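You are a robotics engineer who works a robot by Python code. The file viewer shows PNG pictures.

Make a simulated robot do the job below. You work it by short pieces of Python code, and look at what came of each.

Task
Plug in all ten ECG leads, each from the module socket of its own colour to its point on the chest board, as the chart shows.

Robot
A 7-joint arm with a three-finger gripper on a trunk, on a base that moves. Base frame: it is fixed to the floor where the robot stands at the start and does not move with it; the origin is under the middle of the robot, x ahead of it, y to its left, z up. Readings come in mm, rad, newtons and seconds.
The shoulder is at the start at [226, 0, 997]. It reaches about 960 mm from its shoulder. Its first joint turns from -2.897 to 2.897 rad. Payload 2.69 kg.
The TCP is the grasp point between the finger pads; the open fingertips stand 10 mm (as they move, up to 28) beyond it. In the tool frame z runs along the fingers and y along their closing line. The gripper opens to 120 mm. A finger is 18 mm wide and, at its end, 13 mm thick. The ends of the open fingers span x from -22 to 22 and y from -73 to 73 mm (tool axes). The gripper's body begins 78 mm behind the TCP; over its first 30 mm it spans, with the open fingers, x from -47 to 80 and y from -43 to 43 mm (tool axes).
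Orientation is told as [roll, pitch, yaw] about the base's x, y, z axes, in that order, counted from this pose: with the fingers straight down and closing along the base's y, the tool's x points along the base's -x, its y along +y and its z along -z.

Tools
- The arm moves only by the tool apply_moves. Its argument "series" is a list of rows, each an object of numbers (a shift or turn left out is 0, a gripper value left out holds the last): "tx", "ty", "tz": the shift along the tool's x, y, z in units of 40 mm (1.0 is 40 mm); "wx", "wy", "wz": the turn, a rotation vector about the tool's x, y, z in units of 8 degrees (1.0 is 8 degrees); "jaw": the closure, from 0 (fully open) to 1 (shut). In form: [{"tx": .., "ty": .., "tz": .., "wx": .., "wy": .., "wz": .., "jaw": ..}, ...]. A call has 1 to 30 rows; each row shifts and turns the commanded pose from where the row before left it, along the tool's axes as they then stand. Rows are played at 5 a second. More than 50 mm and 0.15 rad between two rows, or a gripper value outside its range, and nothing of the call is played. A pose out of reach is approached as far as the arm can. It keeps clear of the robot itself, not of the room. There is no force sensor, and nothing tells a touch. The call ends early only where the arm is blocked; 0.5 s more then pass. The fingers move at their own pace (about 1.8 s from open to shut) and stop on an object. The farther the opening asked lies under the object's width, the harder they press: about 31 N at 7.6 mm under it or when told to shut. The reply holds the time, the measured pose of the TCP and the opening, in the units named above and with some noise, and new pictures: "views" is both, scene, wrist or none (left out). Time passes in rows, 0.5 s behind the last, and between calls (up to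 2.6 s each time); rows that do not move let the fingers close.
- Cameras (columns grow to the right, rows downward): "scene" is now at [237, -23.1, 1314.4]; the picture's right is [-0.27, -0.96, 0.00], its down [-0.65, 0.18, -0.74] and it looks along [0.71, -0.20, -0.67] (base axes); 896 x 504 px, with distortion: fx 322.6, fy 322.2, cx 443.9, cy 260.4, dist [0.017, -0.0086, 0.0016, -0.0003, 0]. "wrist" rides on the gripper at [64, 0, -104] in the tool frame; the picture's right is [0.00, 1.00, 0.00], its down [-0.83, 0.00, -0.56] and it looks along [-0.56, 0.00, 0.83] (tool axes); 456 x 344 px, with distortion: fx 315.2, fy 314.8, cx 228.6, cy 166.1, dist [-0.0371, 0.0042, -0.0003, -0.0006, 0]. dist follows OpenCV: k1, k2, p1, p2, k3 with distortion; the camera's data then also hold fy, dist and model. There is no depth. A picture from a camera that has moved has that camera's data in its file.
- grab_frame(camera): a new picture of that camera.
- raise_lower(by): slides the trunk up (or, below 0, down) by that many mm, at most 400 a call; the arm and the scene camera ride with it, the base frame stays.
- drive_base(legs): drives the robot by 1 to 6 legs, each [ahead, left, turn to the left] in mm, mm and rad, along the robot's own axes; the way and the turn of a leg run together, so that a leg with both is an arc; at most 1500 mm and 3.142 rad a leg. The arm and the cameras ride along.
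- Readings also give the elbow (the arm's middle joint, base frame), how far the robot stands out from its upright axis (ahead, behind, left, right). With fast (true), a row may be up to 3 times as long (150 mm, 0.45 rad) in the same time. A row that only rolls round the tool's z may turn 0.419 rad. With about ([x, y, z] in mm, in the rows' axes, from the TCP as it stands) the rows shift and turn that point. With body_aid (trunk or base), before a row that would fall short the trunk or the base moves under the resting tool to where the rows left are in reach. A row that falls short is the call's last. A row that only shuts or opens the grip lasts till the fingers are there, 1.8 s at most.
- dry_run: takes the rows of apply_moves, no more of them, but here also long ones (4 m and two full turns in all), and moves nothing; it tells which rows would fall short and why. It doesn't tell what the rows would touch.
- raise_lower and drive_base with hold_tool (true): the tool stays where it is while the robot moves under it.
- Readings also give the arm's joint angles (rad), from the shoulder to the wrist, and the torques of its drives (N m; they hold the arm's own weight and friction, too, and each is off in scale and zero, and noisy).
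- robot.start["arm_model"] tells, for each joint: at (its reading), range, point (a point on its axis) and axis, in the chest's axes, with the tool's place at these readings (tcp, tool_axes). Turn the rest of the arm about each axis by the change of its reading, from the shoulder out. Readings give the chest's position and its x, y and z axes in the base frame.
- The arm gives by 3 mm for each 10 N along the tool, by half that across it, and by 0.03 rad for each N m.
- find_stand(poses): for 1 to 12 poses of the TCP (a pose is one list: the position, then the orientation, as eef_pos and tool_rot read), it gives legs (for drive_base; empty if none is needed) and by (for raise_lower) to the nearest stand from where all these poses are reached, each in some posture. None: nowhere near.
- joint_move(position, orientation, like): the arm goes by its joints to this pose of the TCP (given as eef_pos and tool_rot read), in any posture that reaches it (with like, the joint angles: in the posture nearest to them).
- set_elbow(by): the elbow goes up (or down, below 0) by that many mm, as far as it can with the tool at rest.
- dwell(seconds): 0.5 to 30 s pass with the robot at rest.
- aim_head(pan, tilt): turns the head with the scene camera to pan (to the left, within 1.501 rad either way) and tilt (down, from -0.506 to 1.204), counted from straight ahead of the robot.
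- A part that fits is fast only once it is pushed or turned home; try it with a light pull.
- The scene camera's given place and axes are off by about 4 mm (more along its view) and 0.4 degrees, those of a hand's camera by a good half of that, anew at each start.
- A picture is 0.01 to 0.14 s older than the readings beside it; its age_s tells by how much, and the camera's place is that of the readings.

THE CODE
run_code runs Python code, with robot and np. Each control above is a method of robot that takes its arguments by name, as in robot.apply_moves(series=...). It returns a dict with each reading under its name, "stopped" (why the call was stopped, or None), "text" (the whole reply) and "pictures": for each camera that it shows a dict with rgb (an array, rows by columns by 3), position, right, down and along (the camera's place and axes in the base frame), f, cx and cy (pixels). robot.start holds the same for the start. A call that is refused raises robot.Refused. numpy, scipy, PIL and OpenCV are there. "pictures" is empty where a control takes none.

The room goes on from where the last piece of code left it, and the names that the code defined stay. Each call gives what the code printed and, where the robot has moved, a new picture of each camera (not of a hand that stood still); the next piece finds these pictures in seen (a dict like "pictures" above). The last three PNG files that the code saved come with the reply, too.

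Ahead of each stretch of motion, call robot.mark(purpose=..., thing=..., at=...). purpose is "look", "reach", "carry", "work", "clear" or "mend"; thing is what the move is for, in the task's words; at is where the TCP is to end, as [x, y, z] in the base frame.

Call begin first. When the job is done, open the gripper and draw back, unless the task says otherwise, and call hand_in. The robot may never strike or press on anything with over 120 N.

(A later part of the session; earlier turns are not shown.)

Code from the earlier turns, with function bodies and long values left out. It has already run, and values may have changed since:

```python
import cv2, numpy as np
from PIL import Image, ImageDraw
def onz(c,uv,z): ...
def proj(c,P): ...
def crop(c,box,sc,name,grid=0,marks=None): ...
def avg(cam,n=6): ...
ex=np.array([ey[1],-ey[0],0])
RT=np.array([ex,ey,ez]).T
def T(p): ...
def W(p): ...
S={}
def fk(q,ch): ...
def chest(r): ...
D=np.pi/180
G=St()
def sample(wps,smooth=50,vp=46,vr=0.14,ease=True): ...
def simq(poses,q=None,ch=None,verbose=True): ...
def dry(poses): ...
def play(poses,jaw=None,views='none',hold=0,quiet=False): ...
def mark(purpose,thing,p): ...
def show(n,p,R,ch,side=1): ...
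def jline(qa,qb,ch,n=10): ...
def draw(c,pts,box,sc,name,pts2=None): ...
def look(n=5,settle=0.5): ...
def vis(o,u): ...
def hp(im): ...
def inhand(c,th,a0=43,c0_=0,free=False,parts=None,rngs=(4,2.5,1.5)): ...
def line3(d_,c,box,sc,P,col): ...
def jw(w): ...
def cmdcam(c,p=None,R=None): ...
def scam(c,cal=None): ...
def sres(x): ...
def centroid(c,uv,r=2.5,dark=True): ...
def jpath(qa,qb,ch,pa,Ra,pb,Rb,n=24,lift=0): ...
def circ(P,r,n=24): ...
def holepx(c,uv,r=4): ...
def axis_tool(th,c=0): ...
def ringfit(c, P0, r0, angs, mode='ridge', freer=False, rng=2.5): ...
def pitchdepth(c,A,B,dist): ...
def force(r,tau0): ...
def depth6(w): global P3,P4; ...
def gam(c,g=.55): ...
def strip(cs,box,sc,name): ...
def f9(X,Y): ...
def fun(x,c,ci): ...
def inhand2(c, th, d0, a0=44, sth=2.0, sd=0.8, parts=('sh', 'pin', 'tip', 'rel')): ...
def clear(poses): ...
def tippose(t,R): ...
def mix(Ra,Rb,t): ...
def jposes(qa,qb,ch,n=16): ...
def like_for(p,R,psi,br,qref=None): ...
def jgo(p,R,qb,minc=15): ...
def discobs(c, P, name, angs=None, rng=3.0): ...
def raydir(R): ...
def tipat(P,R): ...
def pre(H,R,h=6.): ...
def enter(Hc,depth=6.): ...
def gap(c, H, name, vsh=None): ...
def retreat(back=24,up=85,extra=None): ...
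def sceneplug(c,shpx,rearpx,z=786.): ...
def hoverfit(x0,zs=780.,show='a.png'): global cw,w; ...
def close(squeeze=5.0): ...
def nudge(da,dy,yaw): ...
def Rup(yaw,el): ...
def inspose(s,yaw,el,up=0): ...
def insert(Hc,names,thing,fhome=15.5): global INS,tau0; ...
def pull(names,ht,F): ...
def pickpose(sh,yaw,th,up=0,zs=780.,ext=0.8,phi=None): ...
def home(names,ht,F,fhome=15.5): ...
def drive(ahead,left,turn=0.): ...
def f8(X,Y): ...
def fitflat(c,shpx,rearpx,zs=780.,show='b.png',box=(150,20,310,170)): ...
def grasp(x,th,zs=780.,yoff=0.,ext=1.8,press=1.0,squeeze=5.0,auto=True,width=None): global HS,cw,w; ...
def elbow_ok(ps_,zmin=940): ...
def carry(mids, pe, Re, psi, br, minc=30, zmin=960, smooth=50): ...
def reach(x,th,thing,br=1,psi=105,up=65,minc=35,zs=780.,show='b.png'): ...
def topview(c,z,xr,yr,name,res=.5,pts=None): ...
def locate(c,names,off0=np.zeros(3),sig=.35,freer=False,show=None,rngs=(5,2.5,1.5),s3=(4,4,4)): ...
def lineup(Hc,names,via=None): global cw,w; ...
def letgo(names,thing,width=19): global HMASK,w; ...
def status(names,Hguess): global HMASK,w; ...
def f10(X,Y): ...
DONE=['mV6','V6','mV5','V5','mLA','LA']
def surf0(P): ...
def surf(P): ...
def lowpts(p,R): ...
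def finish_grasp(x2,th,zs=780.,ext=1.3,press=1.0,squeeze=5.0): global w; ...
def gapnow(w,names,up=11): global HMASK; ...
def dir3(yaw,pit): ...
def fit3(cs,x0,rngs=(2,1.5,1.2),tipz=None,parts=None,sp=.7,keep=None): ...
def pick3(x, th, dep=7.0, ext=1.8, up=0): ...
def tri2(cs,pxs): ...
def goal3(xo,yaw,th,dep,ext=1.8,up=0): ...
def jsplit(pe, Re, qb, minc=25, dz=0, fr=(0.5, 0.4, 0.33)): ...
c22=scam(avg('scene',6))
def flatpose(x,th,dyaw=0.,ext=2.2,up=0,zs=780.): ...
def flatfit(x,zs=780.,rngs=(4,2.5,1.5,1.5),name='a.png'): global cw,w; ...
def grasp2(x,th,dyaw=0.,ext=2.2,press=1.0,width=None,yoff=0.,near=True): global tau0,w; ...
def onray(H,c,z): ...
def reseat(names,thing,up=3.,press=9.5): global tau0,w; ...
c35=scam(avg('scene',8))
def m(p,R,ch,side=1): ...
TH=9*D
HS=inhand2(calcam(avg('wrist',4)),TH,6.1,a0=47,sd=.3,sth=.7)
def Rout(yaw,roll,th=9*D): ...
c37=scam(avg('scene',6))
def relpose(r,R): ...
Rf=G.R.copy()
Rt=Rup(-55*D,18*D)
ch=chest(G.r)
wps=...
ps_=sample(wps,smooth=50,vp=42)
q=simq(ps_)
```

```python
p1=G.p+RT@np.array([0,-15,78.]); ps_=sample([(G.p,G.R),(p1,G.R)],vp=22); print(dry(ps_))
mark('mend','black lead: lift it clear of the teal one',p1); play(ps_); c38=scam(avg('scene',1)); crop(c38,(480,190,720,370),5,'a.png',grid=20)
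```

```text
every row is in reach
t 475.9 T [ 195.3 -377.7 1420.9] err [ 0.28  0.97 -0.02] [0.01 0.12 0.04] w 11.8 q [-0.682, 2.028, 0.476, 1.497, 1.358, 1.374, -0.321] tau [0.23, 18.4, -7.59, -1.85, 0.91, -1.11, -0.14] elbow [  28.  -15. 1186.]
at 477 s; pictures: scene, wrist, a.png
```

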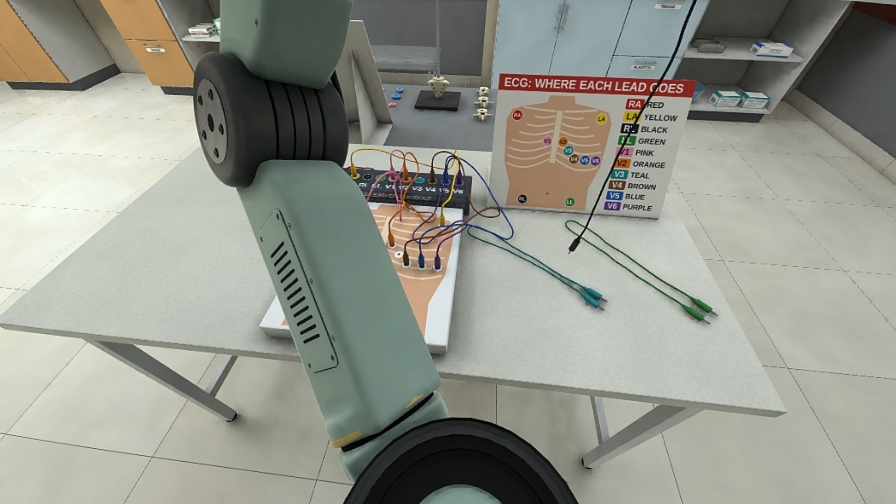

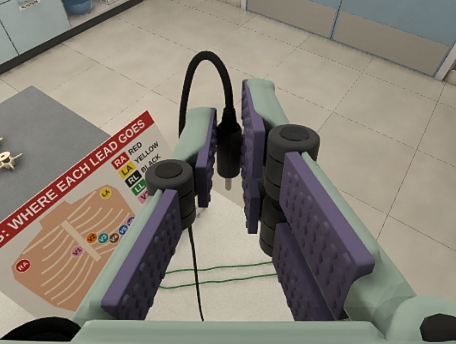

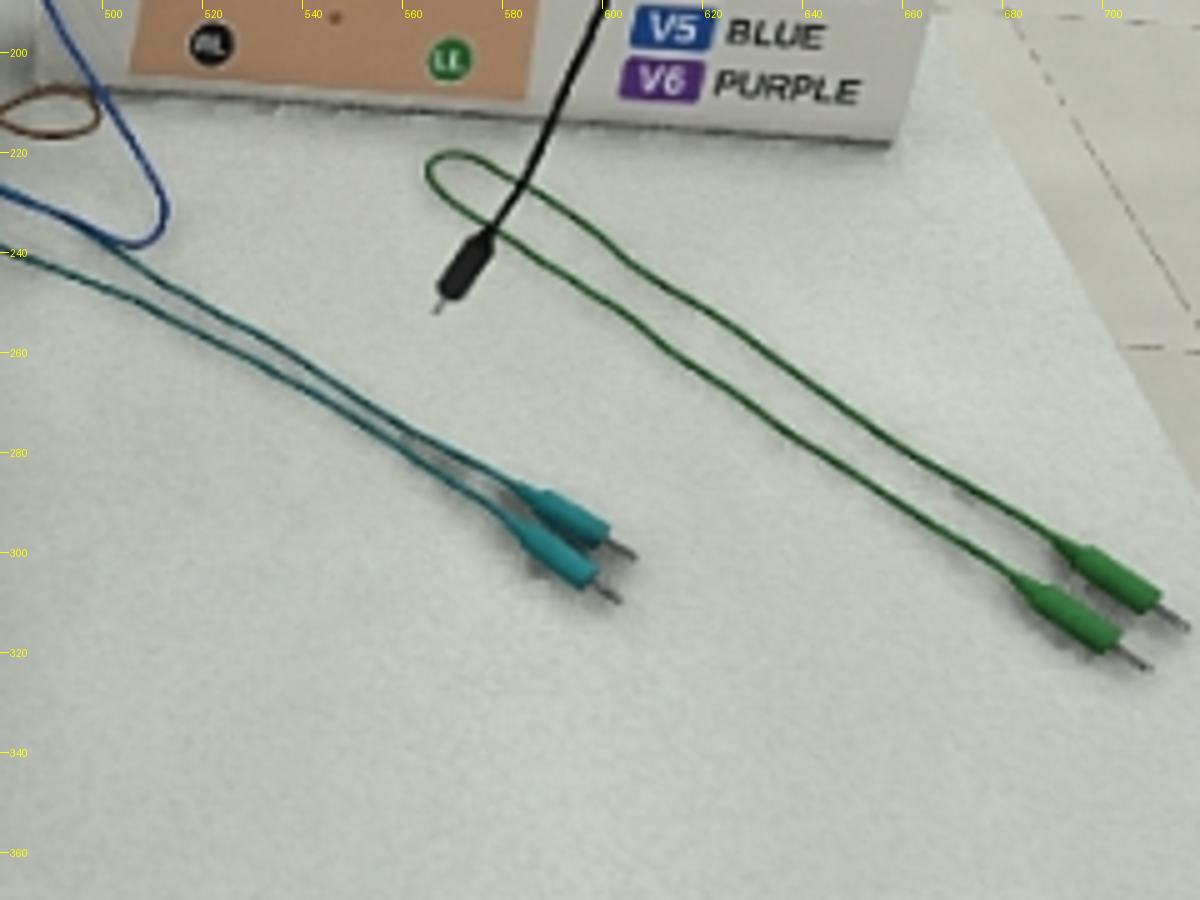

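```python
ch=chest(G.r); print(G.r['joint angles'])
wA=[(G.p,G.R),relpose([150,-270,1445],Rup(-35*D,14*D)),relpose([100,0,1450],Rup(15*D,10*D)),relpose([85,290,1435],Rup(42*D,8*D)),relpose([90,330,1370],Rup(42*D,9*D))]
psA=sample(wA,smooth=80,vp=42); q=simq(psA); print(dry(psA),'elbow',T(fk(q,ch)[2][3]).round(),'wrist',T(fk(q,ch)[2][5]).round())
wB=[wA[-1],relpose([150,240,1250],Rup(20*D,14*D)),relpose([230,110,1100],Rup(-5*D,18*D)),relpose([300,80,1020],Rup(-15*D,20*D))]
psB=sample(wB,smooth=60,vp=42)
for k in (3,6,9,len(psB)): q2=simq(psB[:k],q=q); print('   elbow',T(fk(q2,ch)[2][3]).round())
pe,Re=inspose(S['mRL'],4*D,11*D,55); show('mRL',pe,Re,ch); qb=like_for(pe,Re,102,-1); jline(q2,qb,ch,5)
```

```text
[-0.682, 2.028, 0.476, 1.497, 1.358, 1.374, -0.321]
ok 19 q [-1.653  1.669  0.381  1.609  2.199  1.501 -0.348] psi 33 min margin 0.14 min elbow z 1065
every row is in reach elbow [-236.  158. 1065.] wrist [-102.  157. 1401.]
ok 3 q [-1.629  1.492  0.373  1.795  2.039  1.512 -0.299] psi 30 min margin 0.49 min elbow z 1002
   elbow [-229.  165. 1002.]
ok 6 q [-1.579  1.29   0.408  1.963  1.9    1.494 -0.218] psi 28 min margin 0.49 min elbow z 929
   elbow [-210.  158.  929.]
ok 9 q [-1.517  1.098  0.49   2.072  1.82   1.452 -0.097] psi 28 min margin 0.49 min elbow z 861
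   elbow [-186.  136.  861.]
ok 13 q [-1.389  0.932  0.603  1.978  1.819  1.38   0.164] psi 28 min margin 0.49 min elbow z 806
   elbow [-146.  101.  806.]
mRL         psi 75 [-1.45  1.35  1.42  1.8   2.56  0.55 -0.82] m 0.30 ez 924 | psi 95 [-1.46  1.63  1.64  1.8  -0.32 -0.42  1.79] m 0.54 ez 1014 |
0.0 [ 300.   80. 1009.] [ 0.91 -0.24 -0.34] [ 0.33 -0.08  0.94] wrist [  61.  144. 1099.]
0.2 [ 329.  -49. 1068.] [ 0.81 -0.57 -0.14] [ 0.05 -0.18  0.98] wrist [ 117.  102. 1106.]
0.4 [ 347. -119. 1104.] [ 0.71 -0.71  0.05] [-0.12 -0.06  0.99] wrist [ 161.   66. 1092.]
0.6 [ 393. -118. 1104.] [ 0.77 -0.62  0.16] [-0.15  0.07  0.99] wrist [ 191.   46. 1062.]
0.8 [ 452.  -47. 1046.] [ 0.93 -0.35  0.08] [-0.05  0.09  0.99] wrist [ 206.   46. 1024.]
1.0 [462.  87. 935.] [ 0.98  0.07 -0.19] [0.19 0.03 0.98] wrist [204.  69. 986.]
at 478 s; pictures: scene, wrist
```

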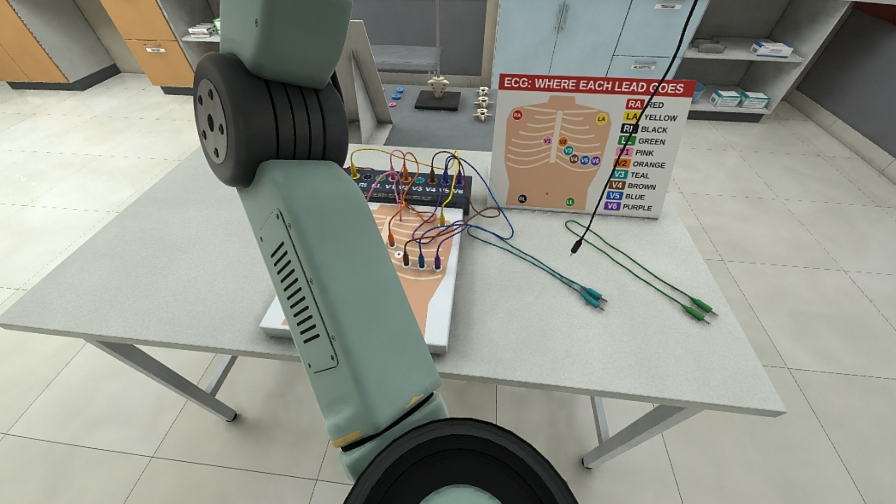

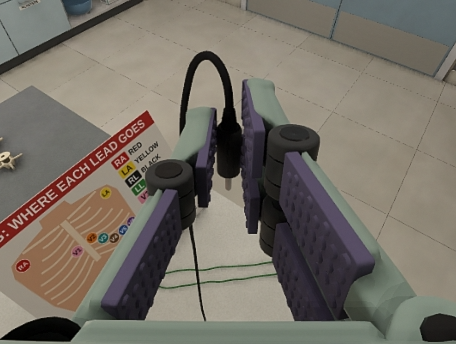

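```python
def jl(qa,qb,n=4):
    for p,R in jposes(qa,qb,ch,n):
        r=p+R@(HS['tip']-49.6*HS['d']); print('   rel',T(r).round(),'z',(R[:,2]@RT).round(2),'x',(R[:,0]@RT).round(2))
D1=relpose([150,235,1230],Rup(-8*D,14*D)); D2=relpose([262,90,1010],Rup(-30*D,16*D))
for psi in (50,65,80): print(psi,like_for(*D1,psi,1))
for psi in (85,100,110): print(psi,like_for(*D2,psi,1))
q1_=like_for(*D1,65,1); q2_=like_for(*D2,102,1); jl(q,q1_); jl(q1_,q2_); jl(q2_,qb); print('direct'); jl(q,q2_,6)
```

```text
50 [-1.893  1.543  0.72   1.564  1.093  1.181  0.337]
65 [-2.02   1.677  0.901  1.564  0.855  1.029  0.453]
80 [-2.124  1.83   1.068  1.564  0.572  0.908  0.622]
85 [-1.911  1.595  1.398  1.824  0.568  0.738  0.961]
100 [-1.93   1.801  1.556  1.824  0.177  0.662  1.26 ]
110 [-1.924  1.939  1.665  1.824 -0.108  0.657  1.486]
   rel [  90.  330. 1370.] z [ 0.73  0.66 -0.16] x [0.11 0.11 0.99]
   rel [ 134.  299. 1321.] z [ 0.85  0.46 -0.26] x [0.29 0.01 0.96]
   rel [ 156.  267. 1276.] z [ 0.91  0.23 -0.33] x [ 0.35 -0.06  0.93]
   rel [ 159.  243. 1244.] z [ 0.94  0.02 -0.33] x [ 0.33 -0.08  0.94]
   rel [ 150.  235. 1230.] z [ 0.96 -0.13 -0.24] x [ 0.24 -0.02  0.97]
   rel [ 150.  235. 1230.] z [ 0.96 -0.13 -0.24] x [ 0.24 -0.02  0.97]
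   rel [ 197.  186. 1180.] z [ 0.92 -0.28 -0.27] x [ 0.25 -0.1   0.96]
   rel [ 229.  144. 1126.] z [ 0.88 -0.39 -0.27] x [ 0.24 -0.14  0.96]
   rel [ 251.  112. 1070.] z [ 0.85 -0.45 -0.27] x [ 0.23 -0.14  0.96]
   rel [ 262.   90. 1010.] z [ 0.83 -0.48 -0.28] x [ 0.24 -0.13  0.96]
   rel [ 262.   90. 1010.] z [ 0.83 -0.48 -0.28] x [ 0.24 -0.13  0.96]
   rel [ 328.   92. 1012.] z [ 0.91 -0.37 -0.19] x [ 0.17 -0.07  0.98]
   rel [ 383.   93. 1003.] z [ 0.96 -0.23 -0.14] x [ 0.14 -0.02  0.99]
   rel [428.  92. 980.] z [ 0.99 -0.08 -0.14] x [0.14 0.01 0.99]
   rel [460.  87. 946.] z [ 0.98  0.07 -0.19] x [0.19 0.03 0.98]
direct
   rel [  90.  330. 1370.] z [ 0.73  0.66 -0.16] x [0.11 0.11 0.99]
   rel [ 183.  256. 1306.] z [ 0.87  0.41 -0.29] x [ 0.37 -0.13  0.92]
   rel [ 237.  183. 1226.] z [ 0.89  0.12 -0.43] x [ 0.45 -0.34  0.83]
   rel [ 260.  121. 1152.] z [ 0.85 -0.15 -0.51] x [ 0.4  -0.44  0.8 ]
   rel [ 264.   80. 1095.] z [ 0.79 -0.37 -0.48] x [ 0.32 -0.42  0.85]
   rel [ 264.   68. 1052.] z [ 0.78 -0.49 -0.38] x [ 0.27 -0.3   0.92]
   rel [ 262.   90. 1010.] z [ 0.83 -0.48 -0.28] x [ 0.24 -0.13  0.96]
at 478 s; pictures: none, as the robot has not moved
```

```python
mark('carry','black lead, module end',inspose(S['mRL'],4*D,11*D,0)[0])
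psA=sample(wA,smooth=80,vp=38); play(psA); c39=scam(avg('scene',1)); Image.fromarray(c39['rgb']).resize((1344,756),Image.BICUBIC).save('a.png')
```

```text
t 482.5 T [  70.4  313.3 1364.4] err [-0.79  0.32  0.52] [-0.06  0.21 -0.2 ] w 11.8 q [-1.667, 1.684, 0.394, 1.595, 2.178, 1.489, -0.351] tau [-0.04, 26.49, -6.66, 0.59, 0.83, -1.27, -0.03] elbow [-240.  160. 1068.]
at 483 s; pictures: scene, wrist, a.png
```

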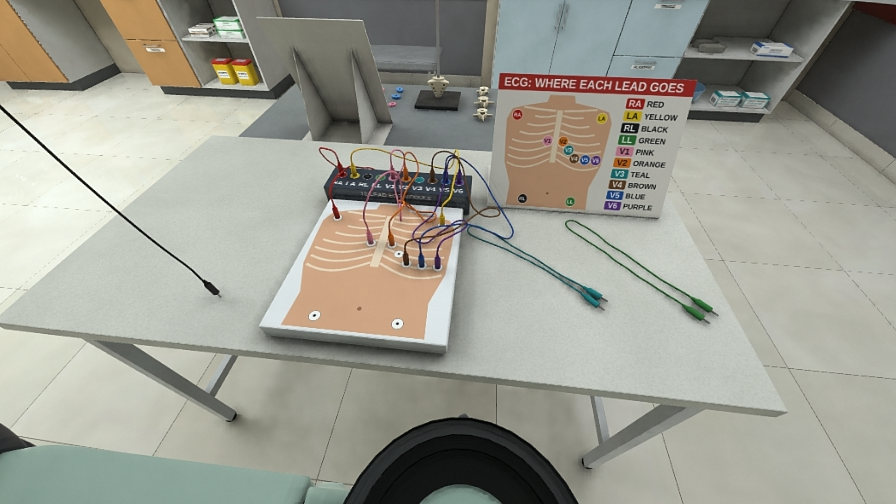

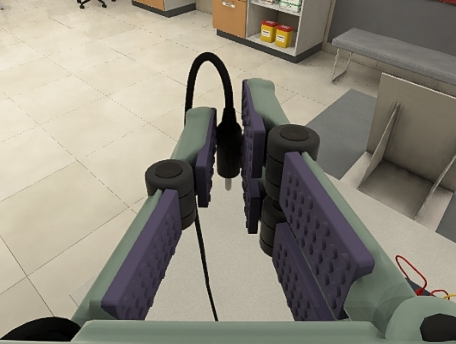

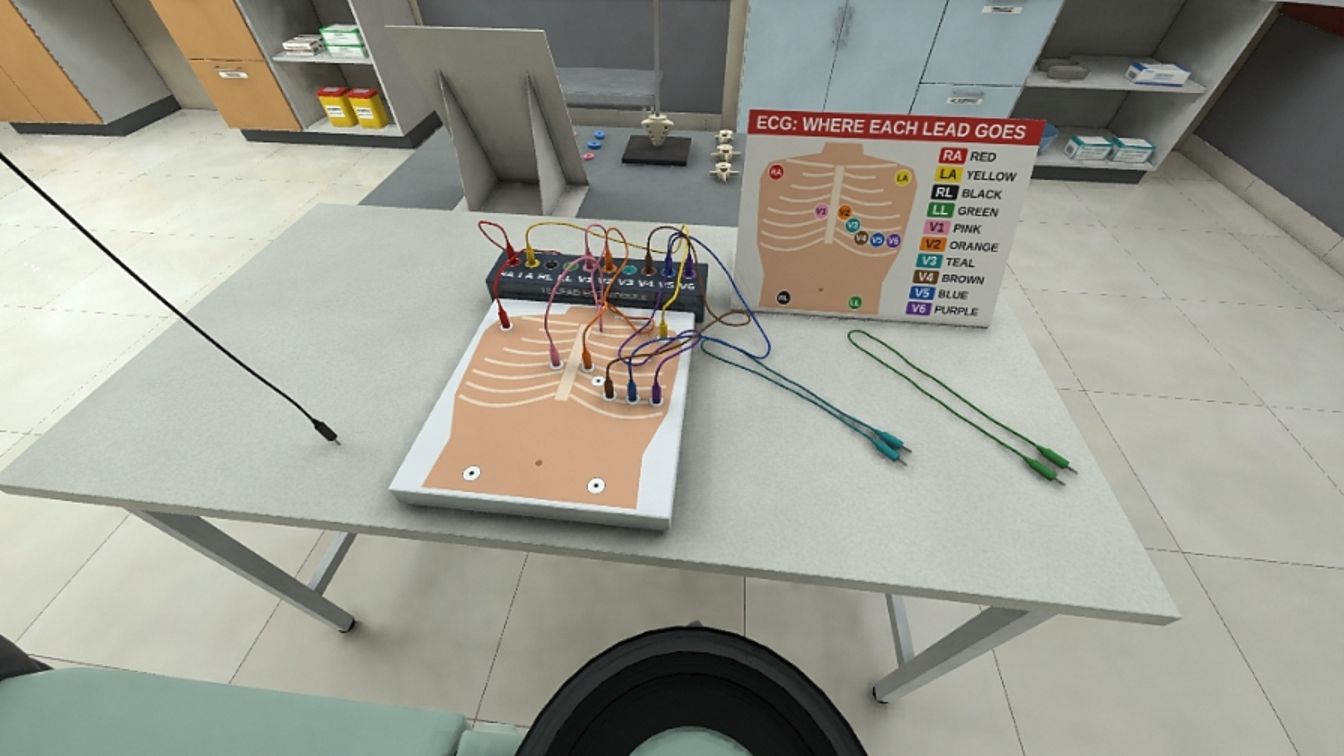

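```python
ok=jsplit(*D2,q2_,minc=30) and jsplit(pe,Re,qb,minc=12); print(ok)
if ok:
    names=['mRL','mLL']; w=look(); HS=inhand2(w,TH,6.1,a0=47,sd=.3,sth=.7); cw=cmdcam(w); Hc,_=locate(cw,names,np.zeros(3),show='b.png',s3=(5,5,2))
```

```text
t 487.6 T [ 239.5  100.8 1006. ] err [-0.02 -2.17 -1.01] [0.03 0.13 0.14] w 11.8 q [-1.932, 1.806, 1.552, 1.827, 0.182, 0.661, 1.25] stopped None
t 490.6 T [434.6  85.8 939.9] err [-0.12  0.48 -0.89] [ 0.14 -0.19 -0.27] w 11.8 q [-1.449, 1.737, 1.726, 1.803, -0.169, -0.393, 1.527] stopped None
True
cam-tool T [435.03  86.09 940.17] lag [ 0.33  0.73 -0.62] [-0.13 -0.22 -0.13] w 11.8 tau [-0.39, 25.07, -14.32, -1.06, 0.94, 0.02, -0.18]
a 47.11 (corner 43.62) y -0.32 yaw -0.63 th 7.5 d 5.19 res 0.21 tip [-38.968  -0.471  30.58 ]
shift [-1.77 -0.17  0.42] pts [48, 6] own 0.06 res 0.05
at 491 s; pictures: scene, wrist, b.png
```

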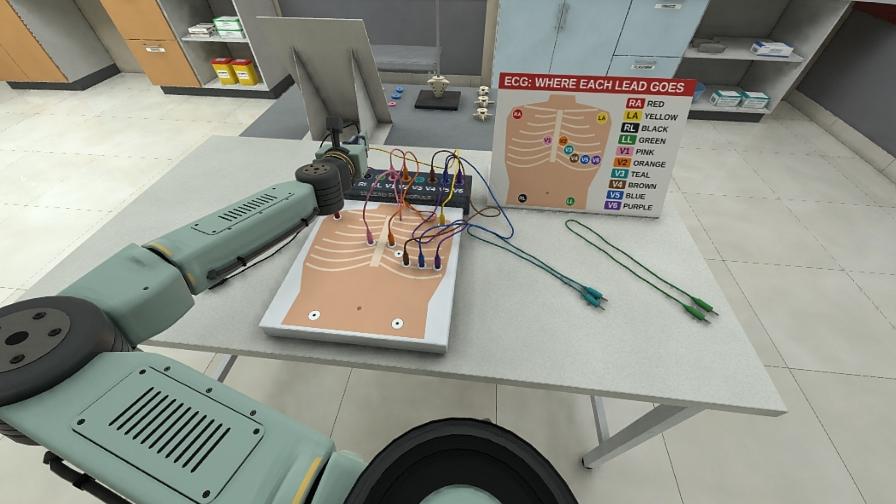

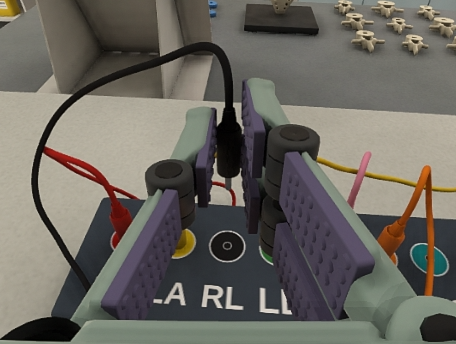

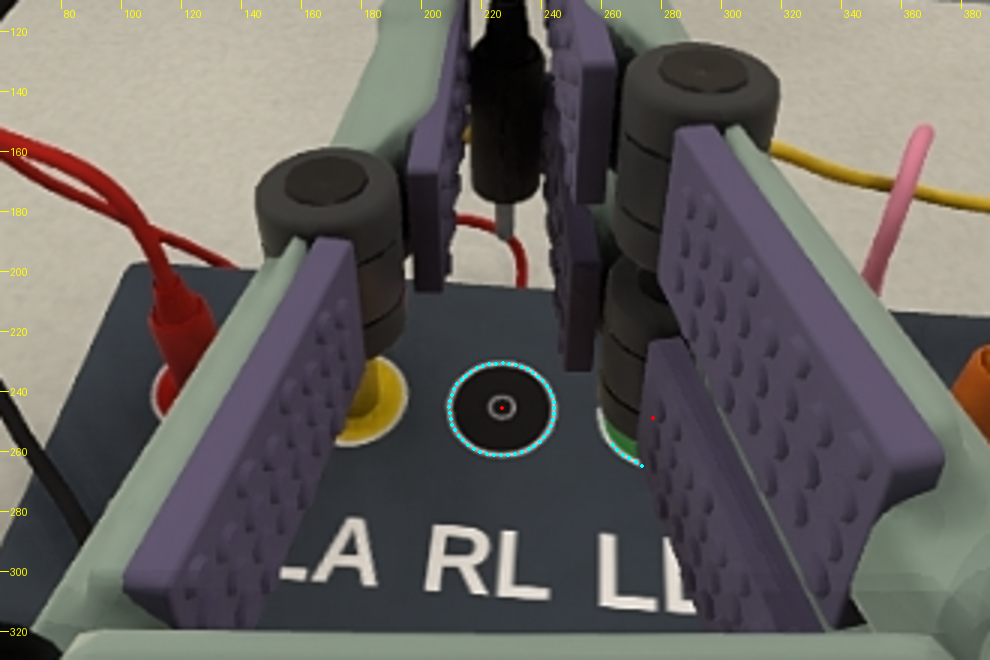

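```python
def lineup2(Hc,names,R,via=None):
    global w,cw
    wps=[(G.p,G.R)]+(via or [])+[tipat(pre(Hc,R)+[0,0,8],R),tipat(pre(Hc,R),R)]
    play(sample(wps,smooth=10,vp=15),quiet=True); w=look(); cw=cmdcam(w)
    H,x_=locate(cw,names,Hc-S[names[0]],show='b.png',s3=(2,2,.6)); print('hole-tip',((H-G.p-G.R@HS['tip'])@RT).round(2))
    crop(gam(w,.6),(205,165,250,210),16,'a.png',grid=5,marks=proj(cw,[H,G.p+G.R@HS['tip']])); return H
HS['tip']=np.array([-39.05,-0.5,30.75]); Hc=lineup2(Hc,['mRL'],Rup(6.5*D,11*D))
```

```text
cam-tool T [426.82  83.69 892.27] lag [-0.1   0.13  0.15] [-0.17 -0.23  0.2 ] w 11.8 tau [-0.19, 25.19, -14.31, 0.06, 1.2, 0.01, -0.13]
shift [-1.9  0.1  0.4] pts [10] own 0.0 res 0.02
hole-tip [ 6.1   0.89 -6.02]
at 493 s; pictures: scene, wrist, b.png, a.png
```

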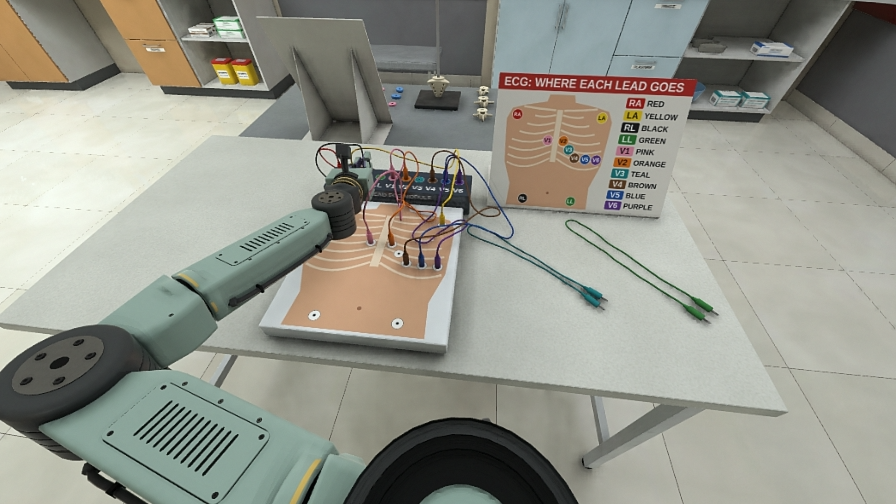

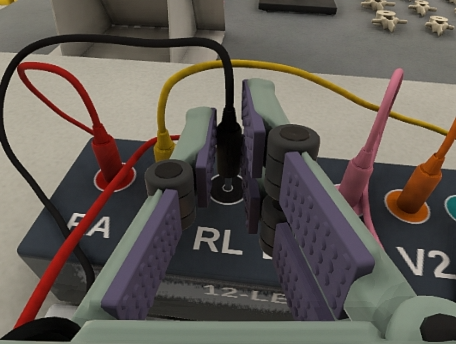

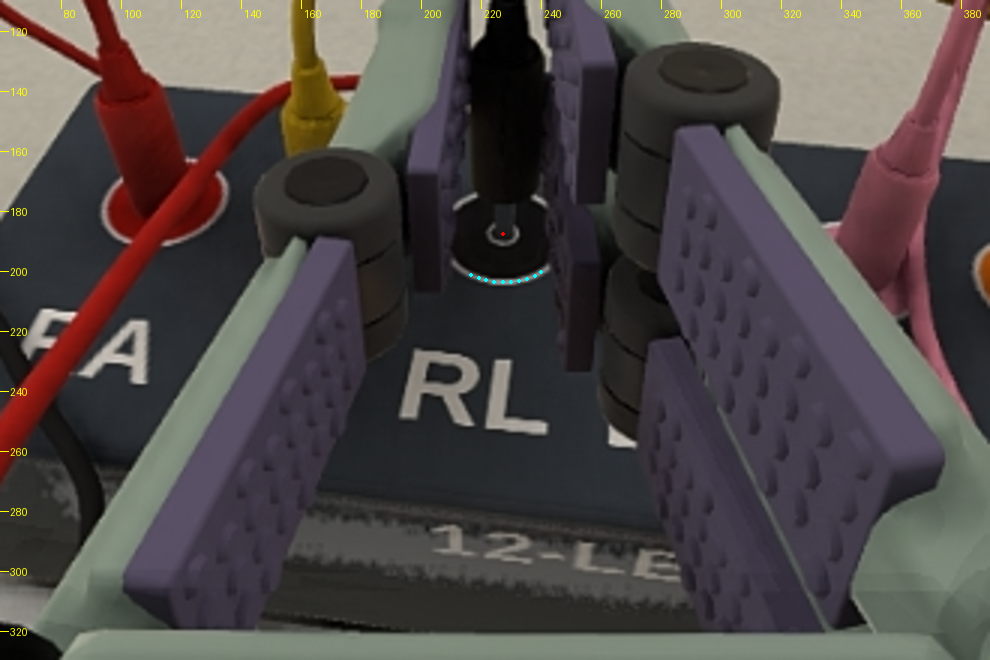

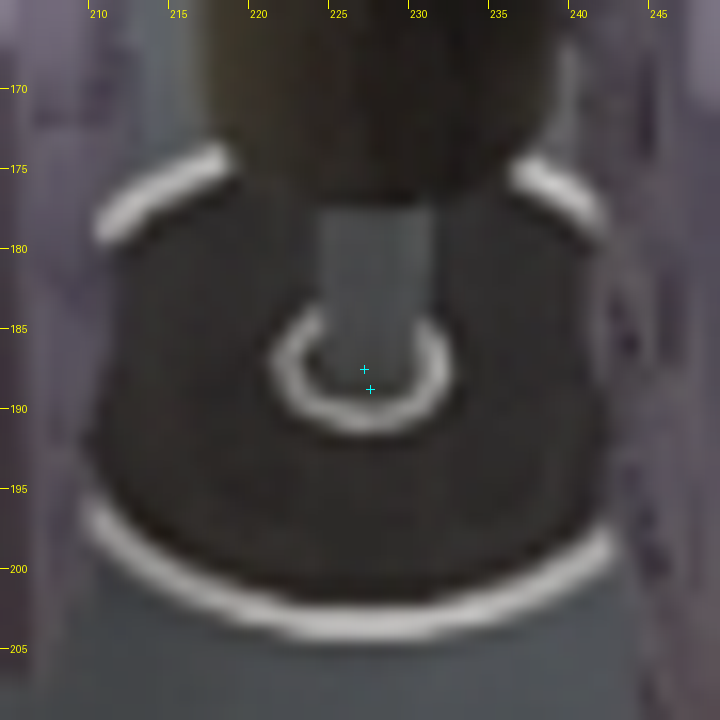

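```python
names=['mRL']; ok=insert(Hc,names,'black lead, module end'); print(ok)
strip([dict(c,rgb=gam(c,.75)) for c in INS],(200,100,260,205),5,'a.png')
```

```text
cam-tool T [433.23  85.06 881.24] lag [0.02 0.58 2.14] [-0.14 -0.34  0.18] w 11.8 tau [0.36, 23.39, -12.71, -0.27, 0.8, -0.09, -0.1]
shift [-1.31  0.6   0.9 ] pts [9] own 0.01 res 0.03
   hole-tip [ 0.13 -0.07  5.24] F [-2.7 -0.5  3.6]
lean [-3.5 -0.4]
cam-tool T [432.28  85.26 871.85] lag [1.49 0.99 6.5 ] [ 0.09 -1.14  0.18] w 11.8 tau [-0.39, 18.21, -4.83, 0.7, -1.06, 0.02, -0.13]
shift [-1.49  1.09  0.81] pts [8] own 0.01 res 0.05
   hole-tip [ 0.29  0.05 14.19] F [ 3.5  0.6 15.6]
cam-tool T [432.05  84.65 873.49] lag [1.26 0.38 1.  ] [-0.07 -0.1   0.01] w 11.8 tau [-0.57, 23.84, -14.45, 0.41, 1.06, -0.16, -0.11]
shift [-2.46  0.25  2.71] pts [8] own 0.0 res 0.02
   hole-tip [ 0.33  0.01 14.89] F [ 1.7 -0.1  0.2]
cam-tool T [432.06  84.64 873.49] lag [ 1.27  0.37 -0.14] [-0.09 -0.11  0.01] w 11.8 tau [-0.75, 24.16, -14.37, 0.17, 1.08, -0.12, -0.1]
shift [-2.45  0.22  2.72] pts [8] own 0.0 res 0.02
   hole-tip [ 0.33 -0.   14.9 ] F [ 1.6 -0.2  0.1]
pull 0.1 gave -0.7
True
at 498 s; pictures: scene, wrist, a.png
```

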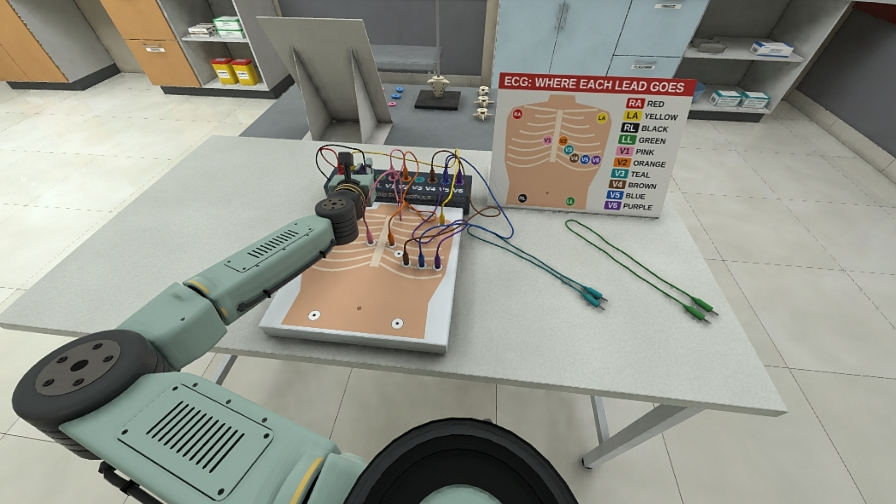

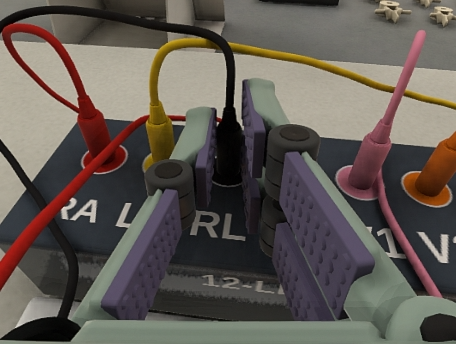

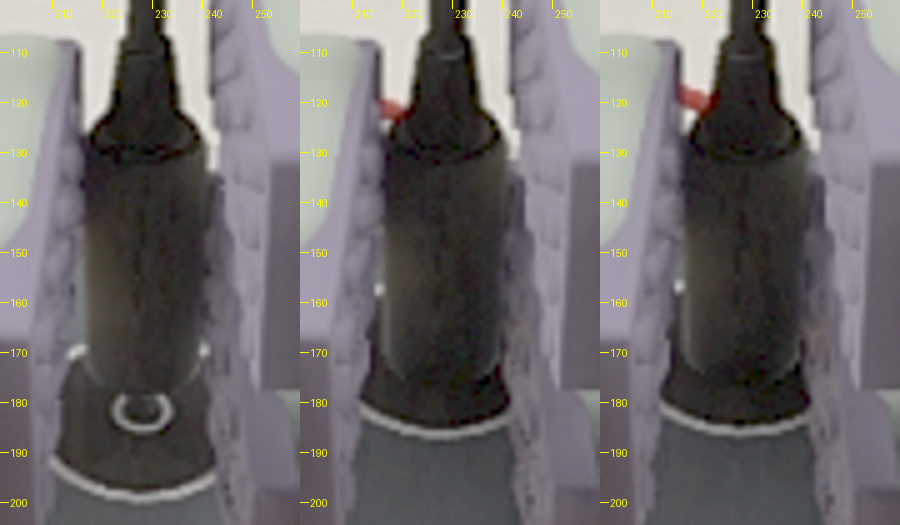

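```python
ht0=G.home[0]; play([(G.p+[0,0,2.2],G.R)],quiet=True); H,ht,F=status(names,ht0); INS.append(w)
if ht[2]>ht0[2]-.9: letgo(names,'black lead, module end',width=17.5); DONE.append('mRL')
strip([dict(c,rgb=gam(c,.75)) for c in INS[-3:]],(200,100,260,205),5,'a.png')
c40=scam(avg('scene',8)); crop(c40,(540,260,640,330),12,'b.png',grid=10)
```

```text
cam-tool T [433.13  85.26 874.29] lag [ 2.34  0.99 -1.54] [-0.19  0.33  0.15] w 11.8 tau [-0.34, 28.8, -19.65, 0.01, 2.41, -0.11, -0.12]
shift [-1.59  0.82  2.51] pts [8] own 0.01 res 0.05
   hole-tip [ 0.47 -0.01 14.07] F [ 0.3 -0.1 -9.1]
cam-tool T [431.35  84.6  875.5 ] lag [ 0.56  0.33 -0.33] [-0.18 -0.19  0.02] w 18.2 tau [-0.29, 24.19, -14.0, 0.11, 1.13, -0.03, -0.12]
shift [-1.49  0.3   0.14] pts [33] own 0.02 res 0.07
gap 1.0
at 501 s; pictures: scene, wrist, a.png, b.png
```

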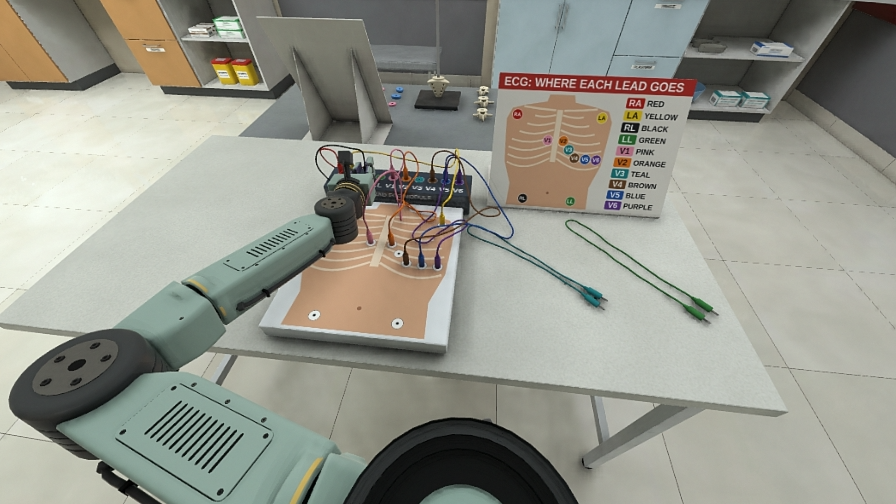

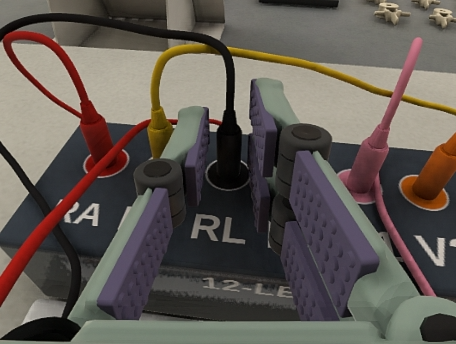

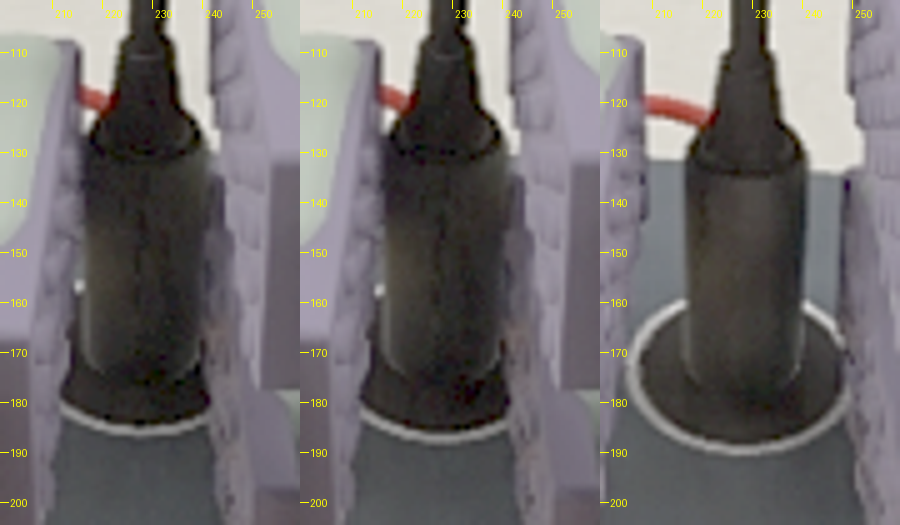

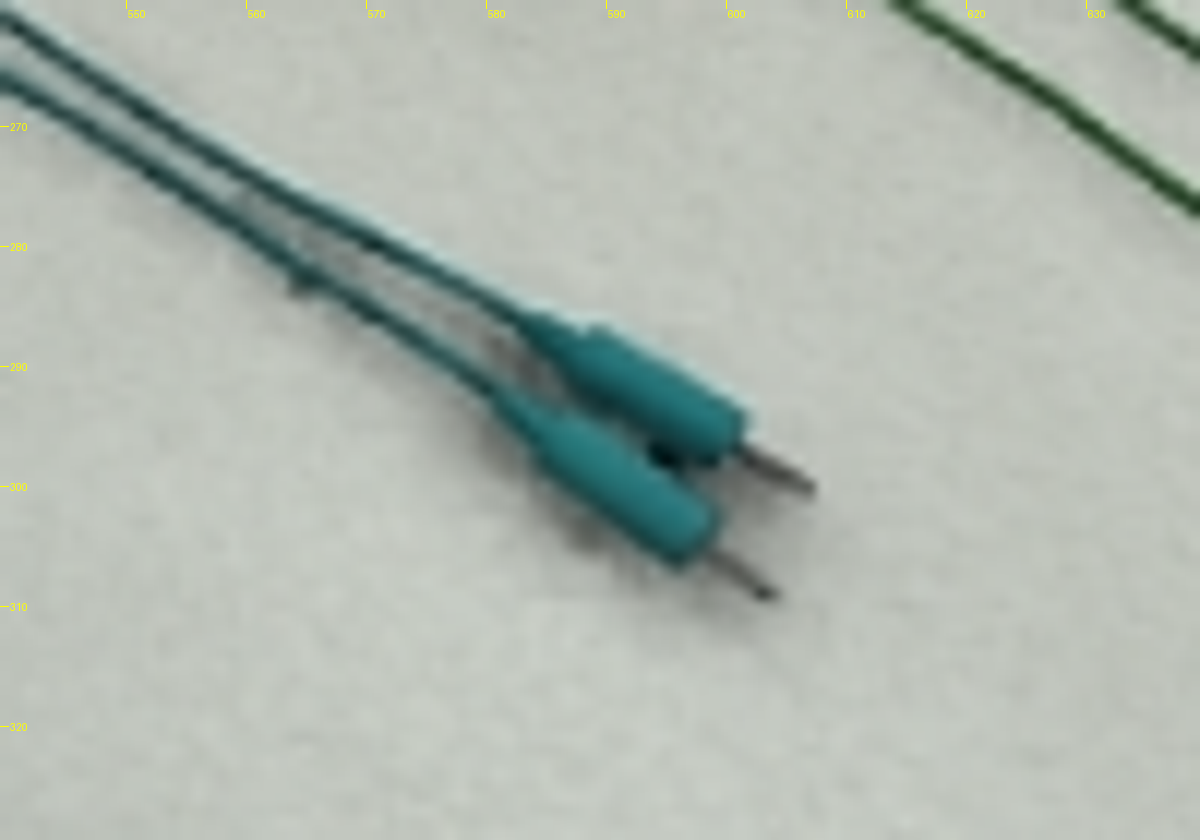

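```python
wb=w; tau0=np.array(G.r['joint torques']); p1=G.p.copy(); mark('mend','black lead, module end',p1-[0,0,1]); close()
play(sample([(G.p,G.R),(p1-[0,0,9.],G.R)],vp=3.5,ease=False),quiet=True); H,ht,F=status(names,np.array([0,0,12.])); INS.append(w)
play([(p1-[0,0,4.],G.R),(p1+[0,0,.2],G.R)],quiet=True); H,ht2,F2=status(names,ht); INS.append(w)
letgo(names,'black lead, module end',width=17.5)
strip([dict(c,rgb=gam(c,.75)) for c in [wb]+INS[-3:]],(200,100,260,205),5,'a.png')
```

```text
width 12.1
cam-tool T [430.75  84.82 874.27] lag [-0.04  0.54  7.44] [ 0.07 -1.09  0.06] w 12.1 tau [-1.27, 18.31, -5.25, 0.09, -0.85, -0.08, -0.1]
shift [-3.2   0.45  2.32] pts [8] own 0.01 res 0.03
   hole-tip [ 0.15 -0.09 13.31] F [ 3.4 -0.1 14.1]
cam-tool T [431.31  84.53 875.11] lag [ 0.53  0.25 -0.92] [-0.2   0.12  0.02] w 12.1 tau [0.07, 28.31, -18.45, 0.42, 2.01, -0.09, -0.08]
shift [-3.38 -0.05  2.82] pts [8] own 0.01 res 0.05
   hole-tip [ 0.33 -0.07 13.47] F [ 0.5  0.3 -7.7]
cam-tool T [432.85  84.42 876.31] lag [2.06 0.15 0.28] [-0.31  0.24  0.02] w 18.2 tau [-0.19, 24.76, -14.18, 0.45, 1.1, 0.03, -0.11]
shift [0.03 0.22 0.87] pts [34] own 0.02 res 0.07
gap 1.41
at 507 s; pictures: scene, wrist, a.png
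```

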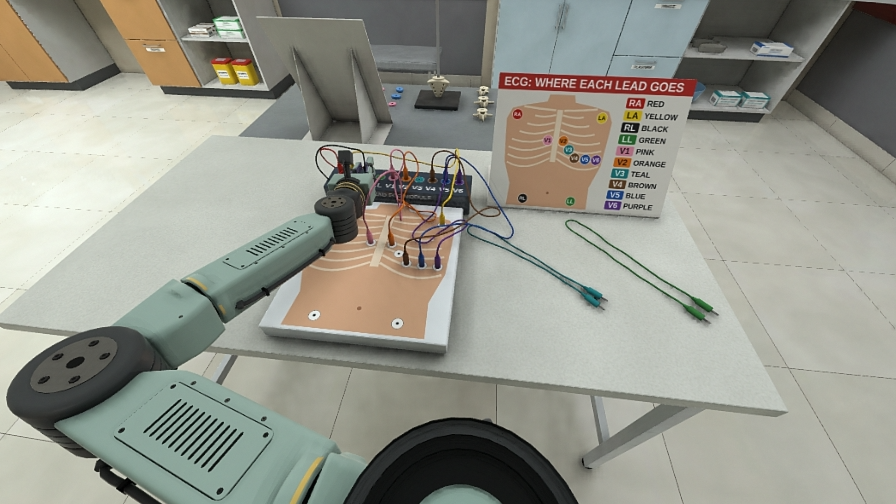

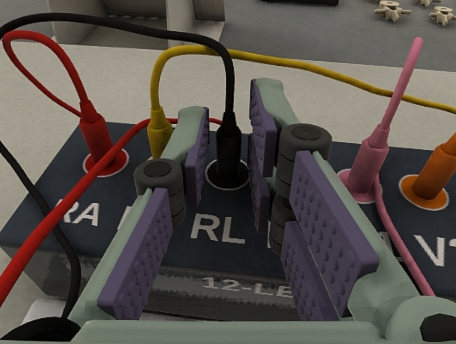

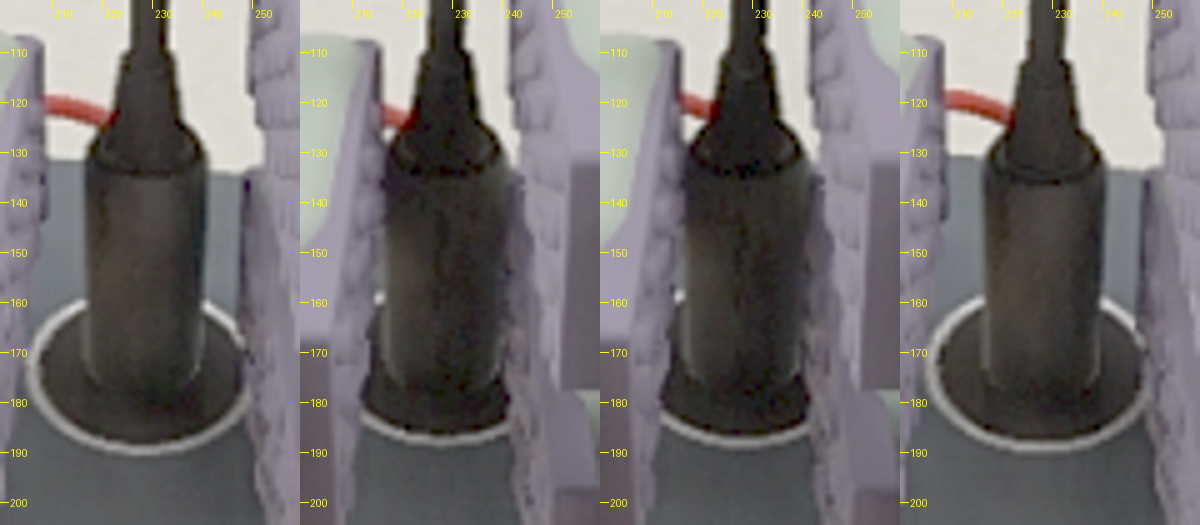

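```python
c41=scam(avg('scene',6)); ch=chest(G.r); p,R,pts,axs=fk(G.r['joint angles'],ch); wc=pts[5]; a6=axs[5]*np.sign(axs[5][2]); print(T(wc),a6@RT)
def circ(c,a,r,n=36):
    u=np.cross(a,ex); u/=np.linalg.norm(u); v=np.cross(a,u); t=np.linspace(0,2*np.pi,n,endpoint=False); return c+r*(np.cos(t)[:,None]*u+np.sin(t)[:,None]*v)
draw(c41,proj(c41,np.vstack([circ(wc+50*a6,a6,40)])),(290,160,400,270),9,'a.png',proj(c41,circ(wc-50*a6,a6,40)))
crop(c22,(470,170,620,300),7,'b.png',grid=10); crop(c35,(360,215,570,320),6,'c.png',grid=10)
```

```text
[201.822  59.027 920.97 ] [ 0.196 -0.008  0.981]
at 507 s; pictures: a.png, b.png, c.png
```

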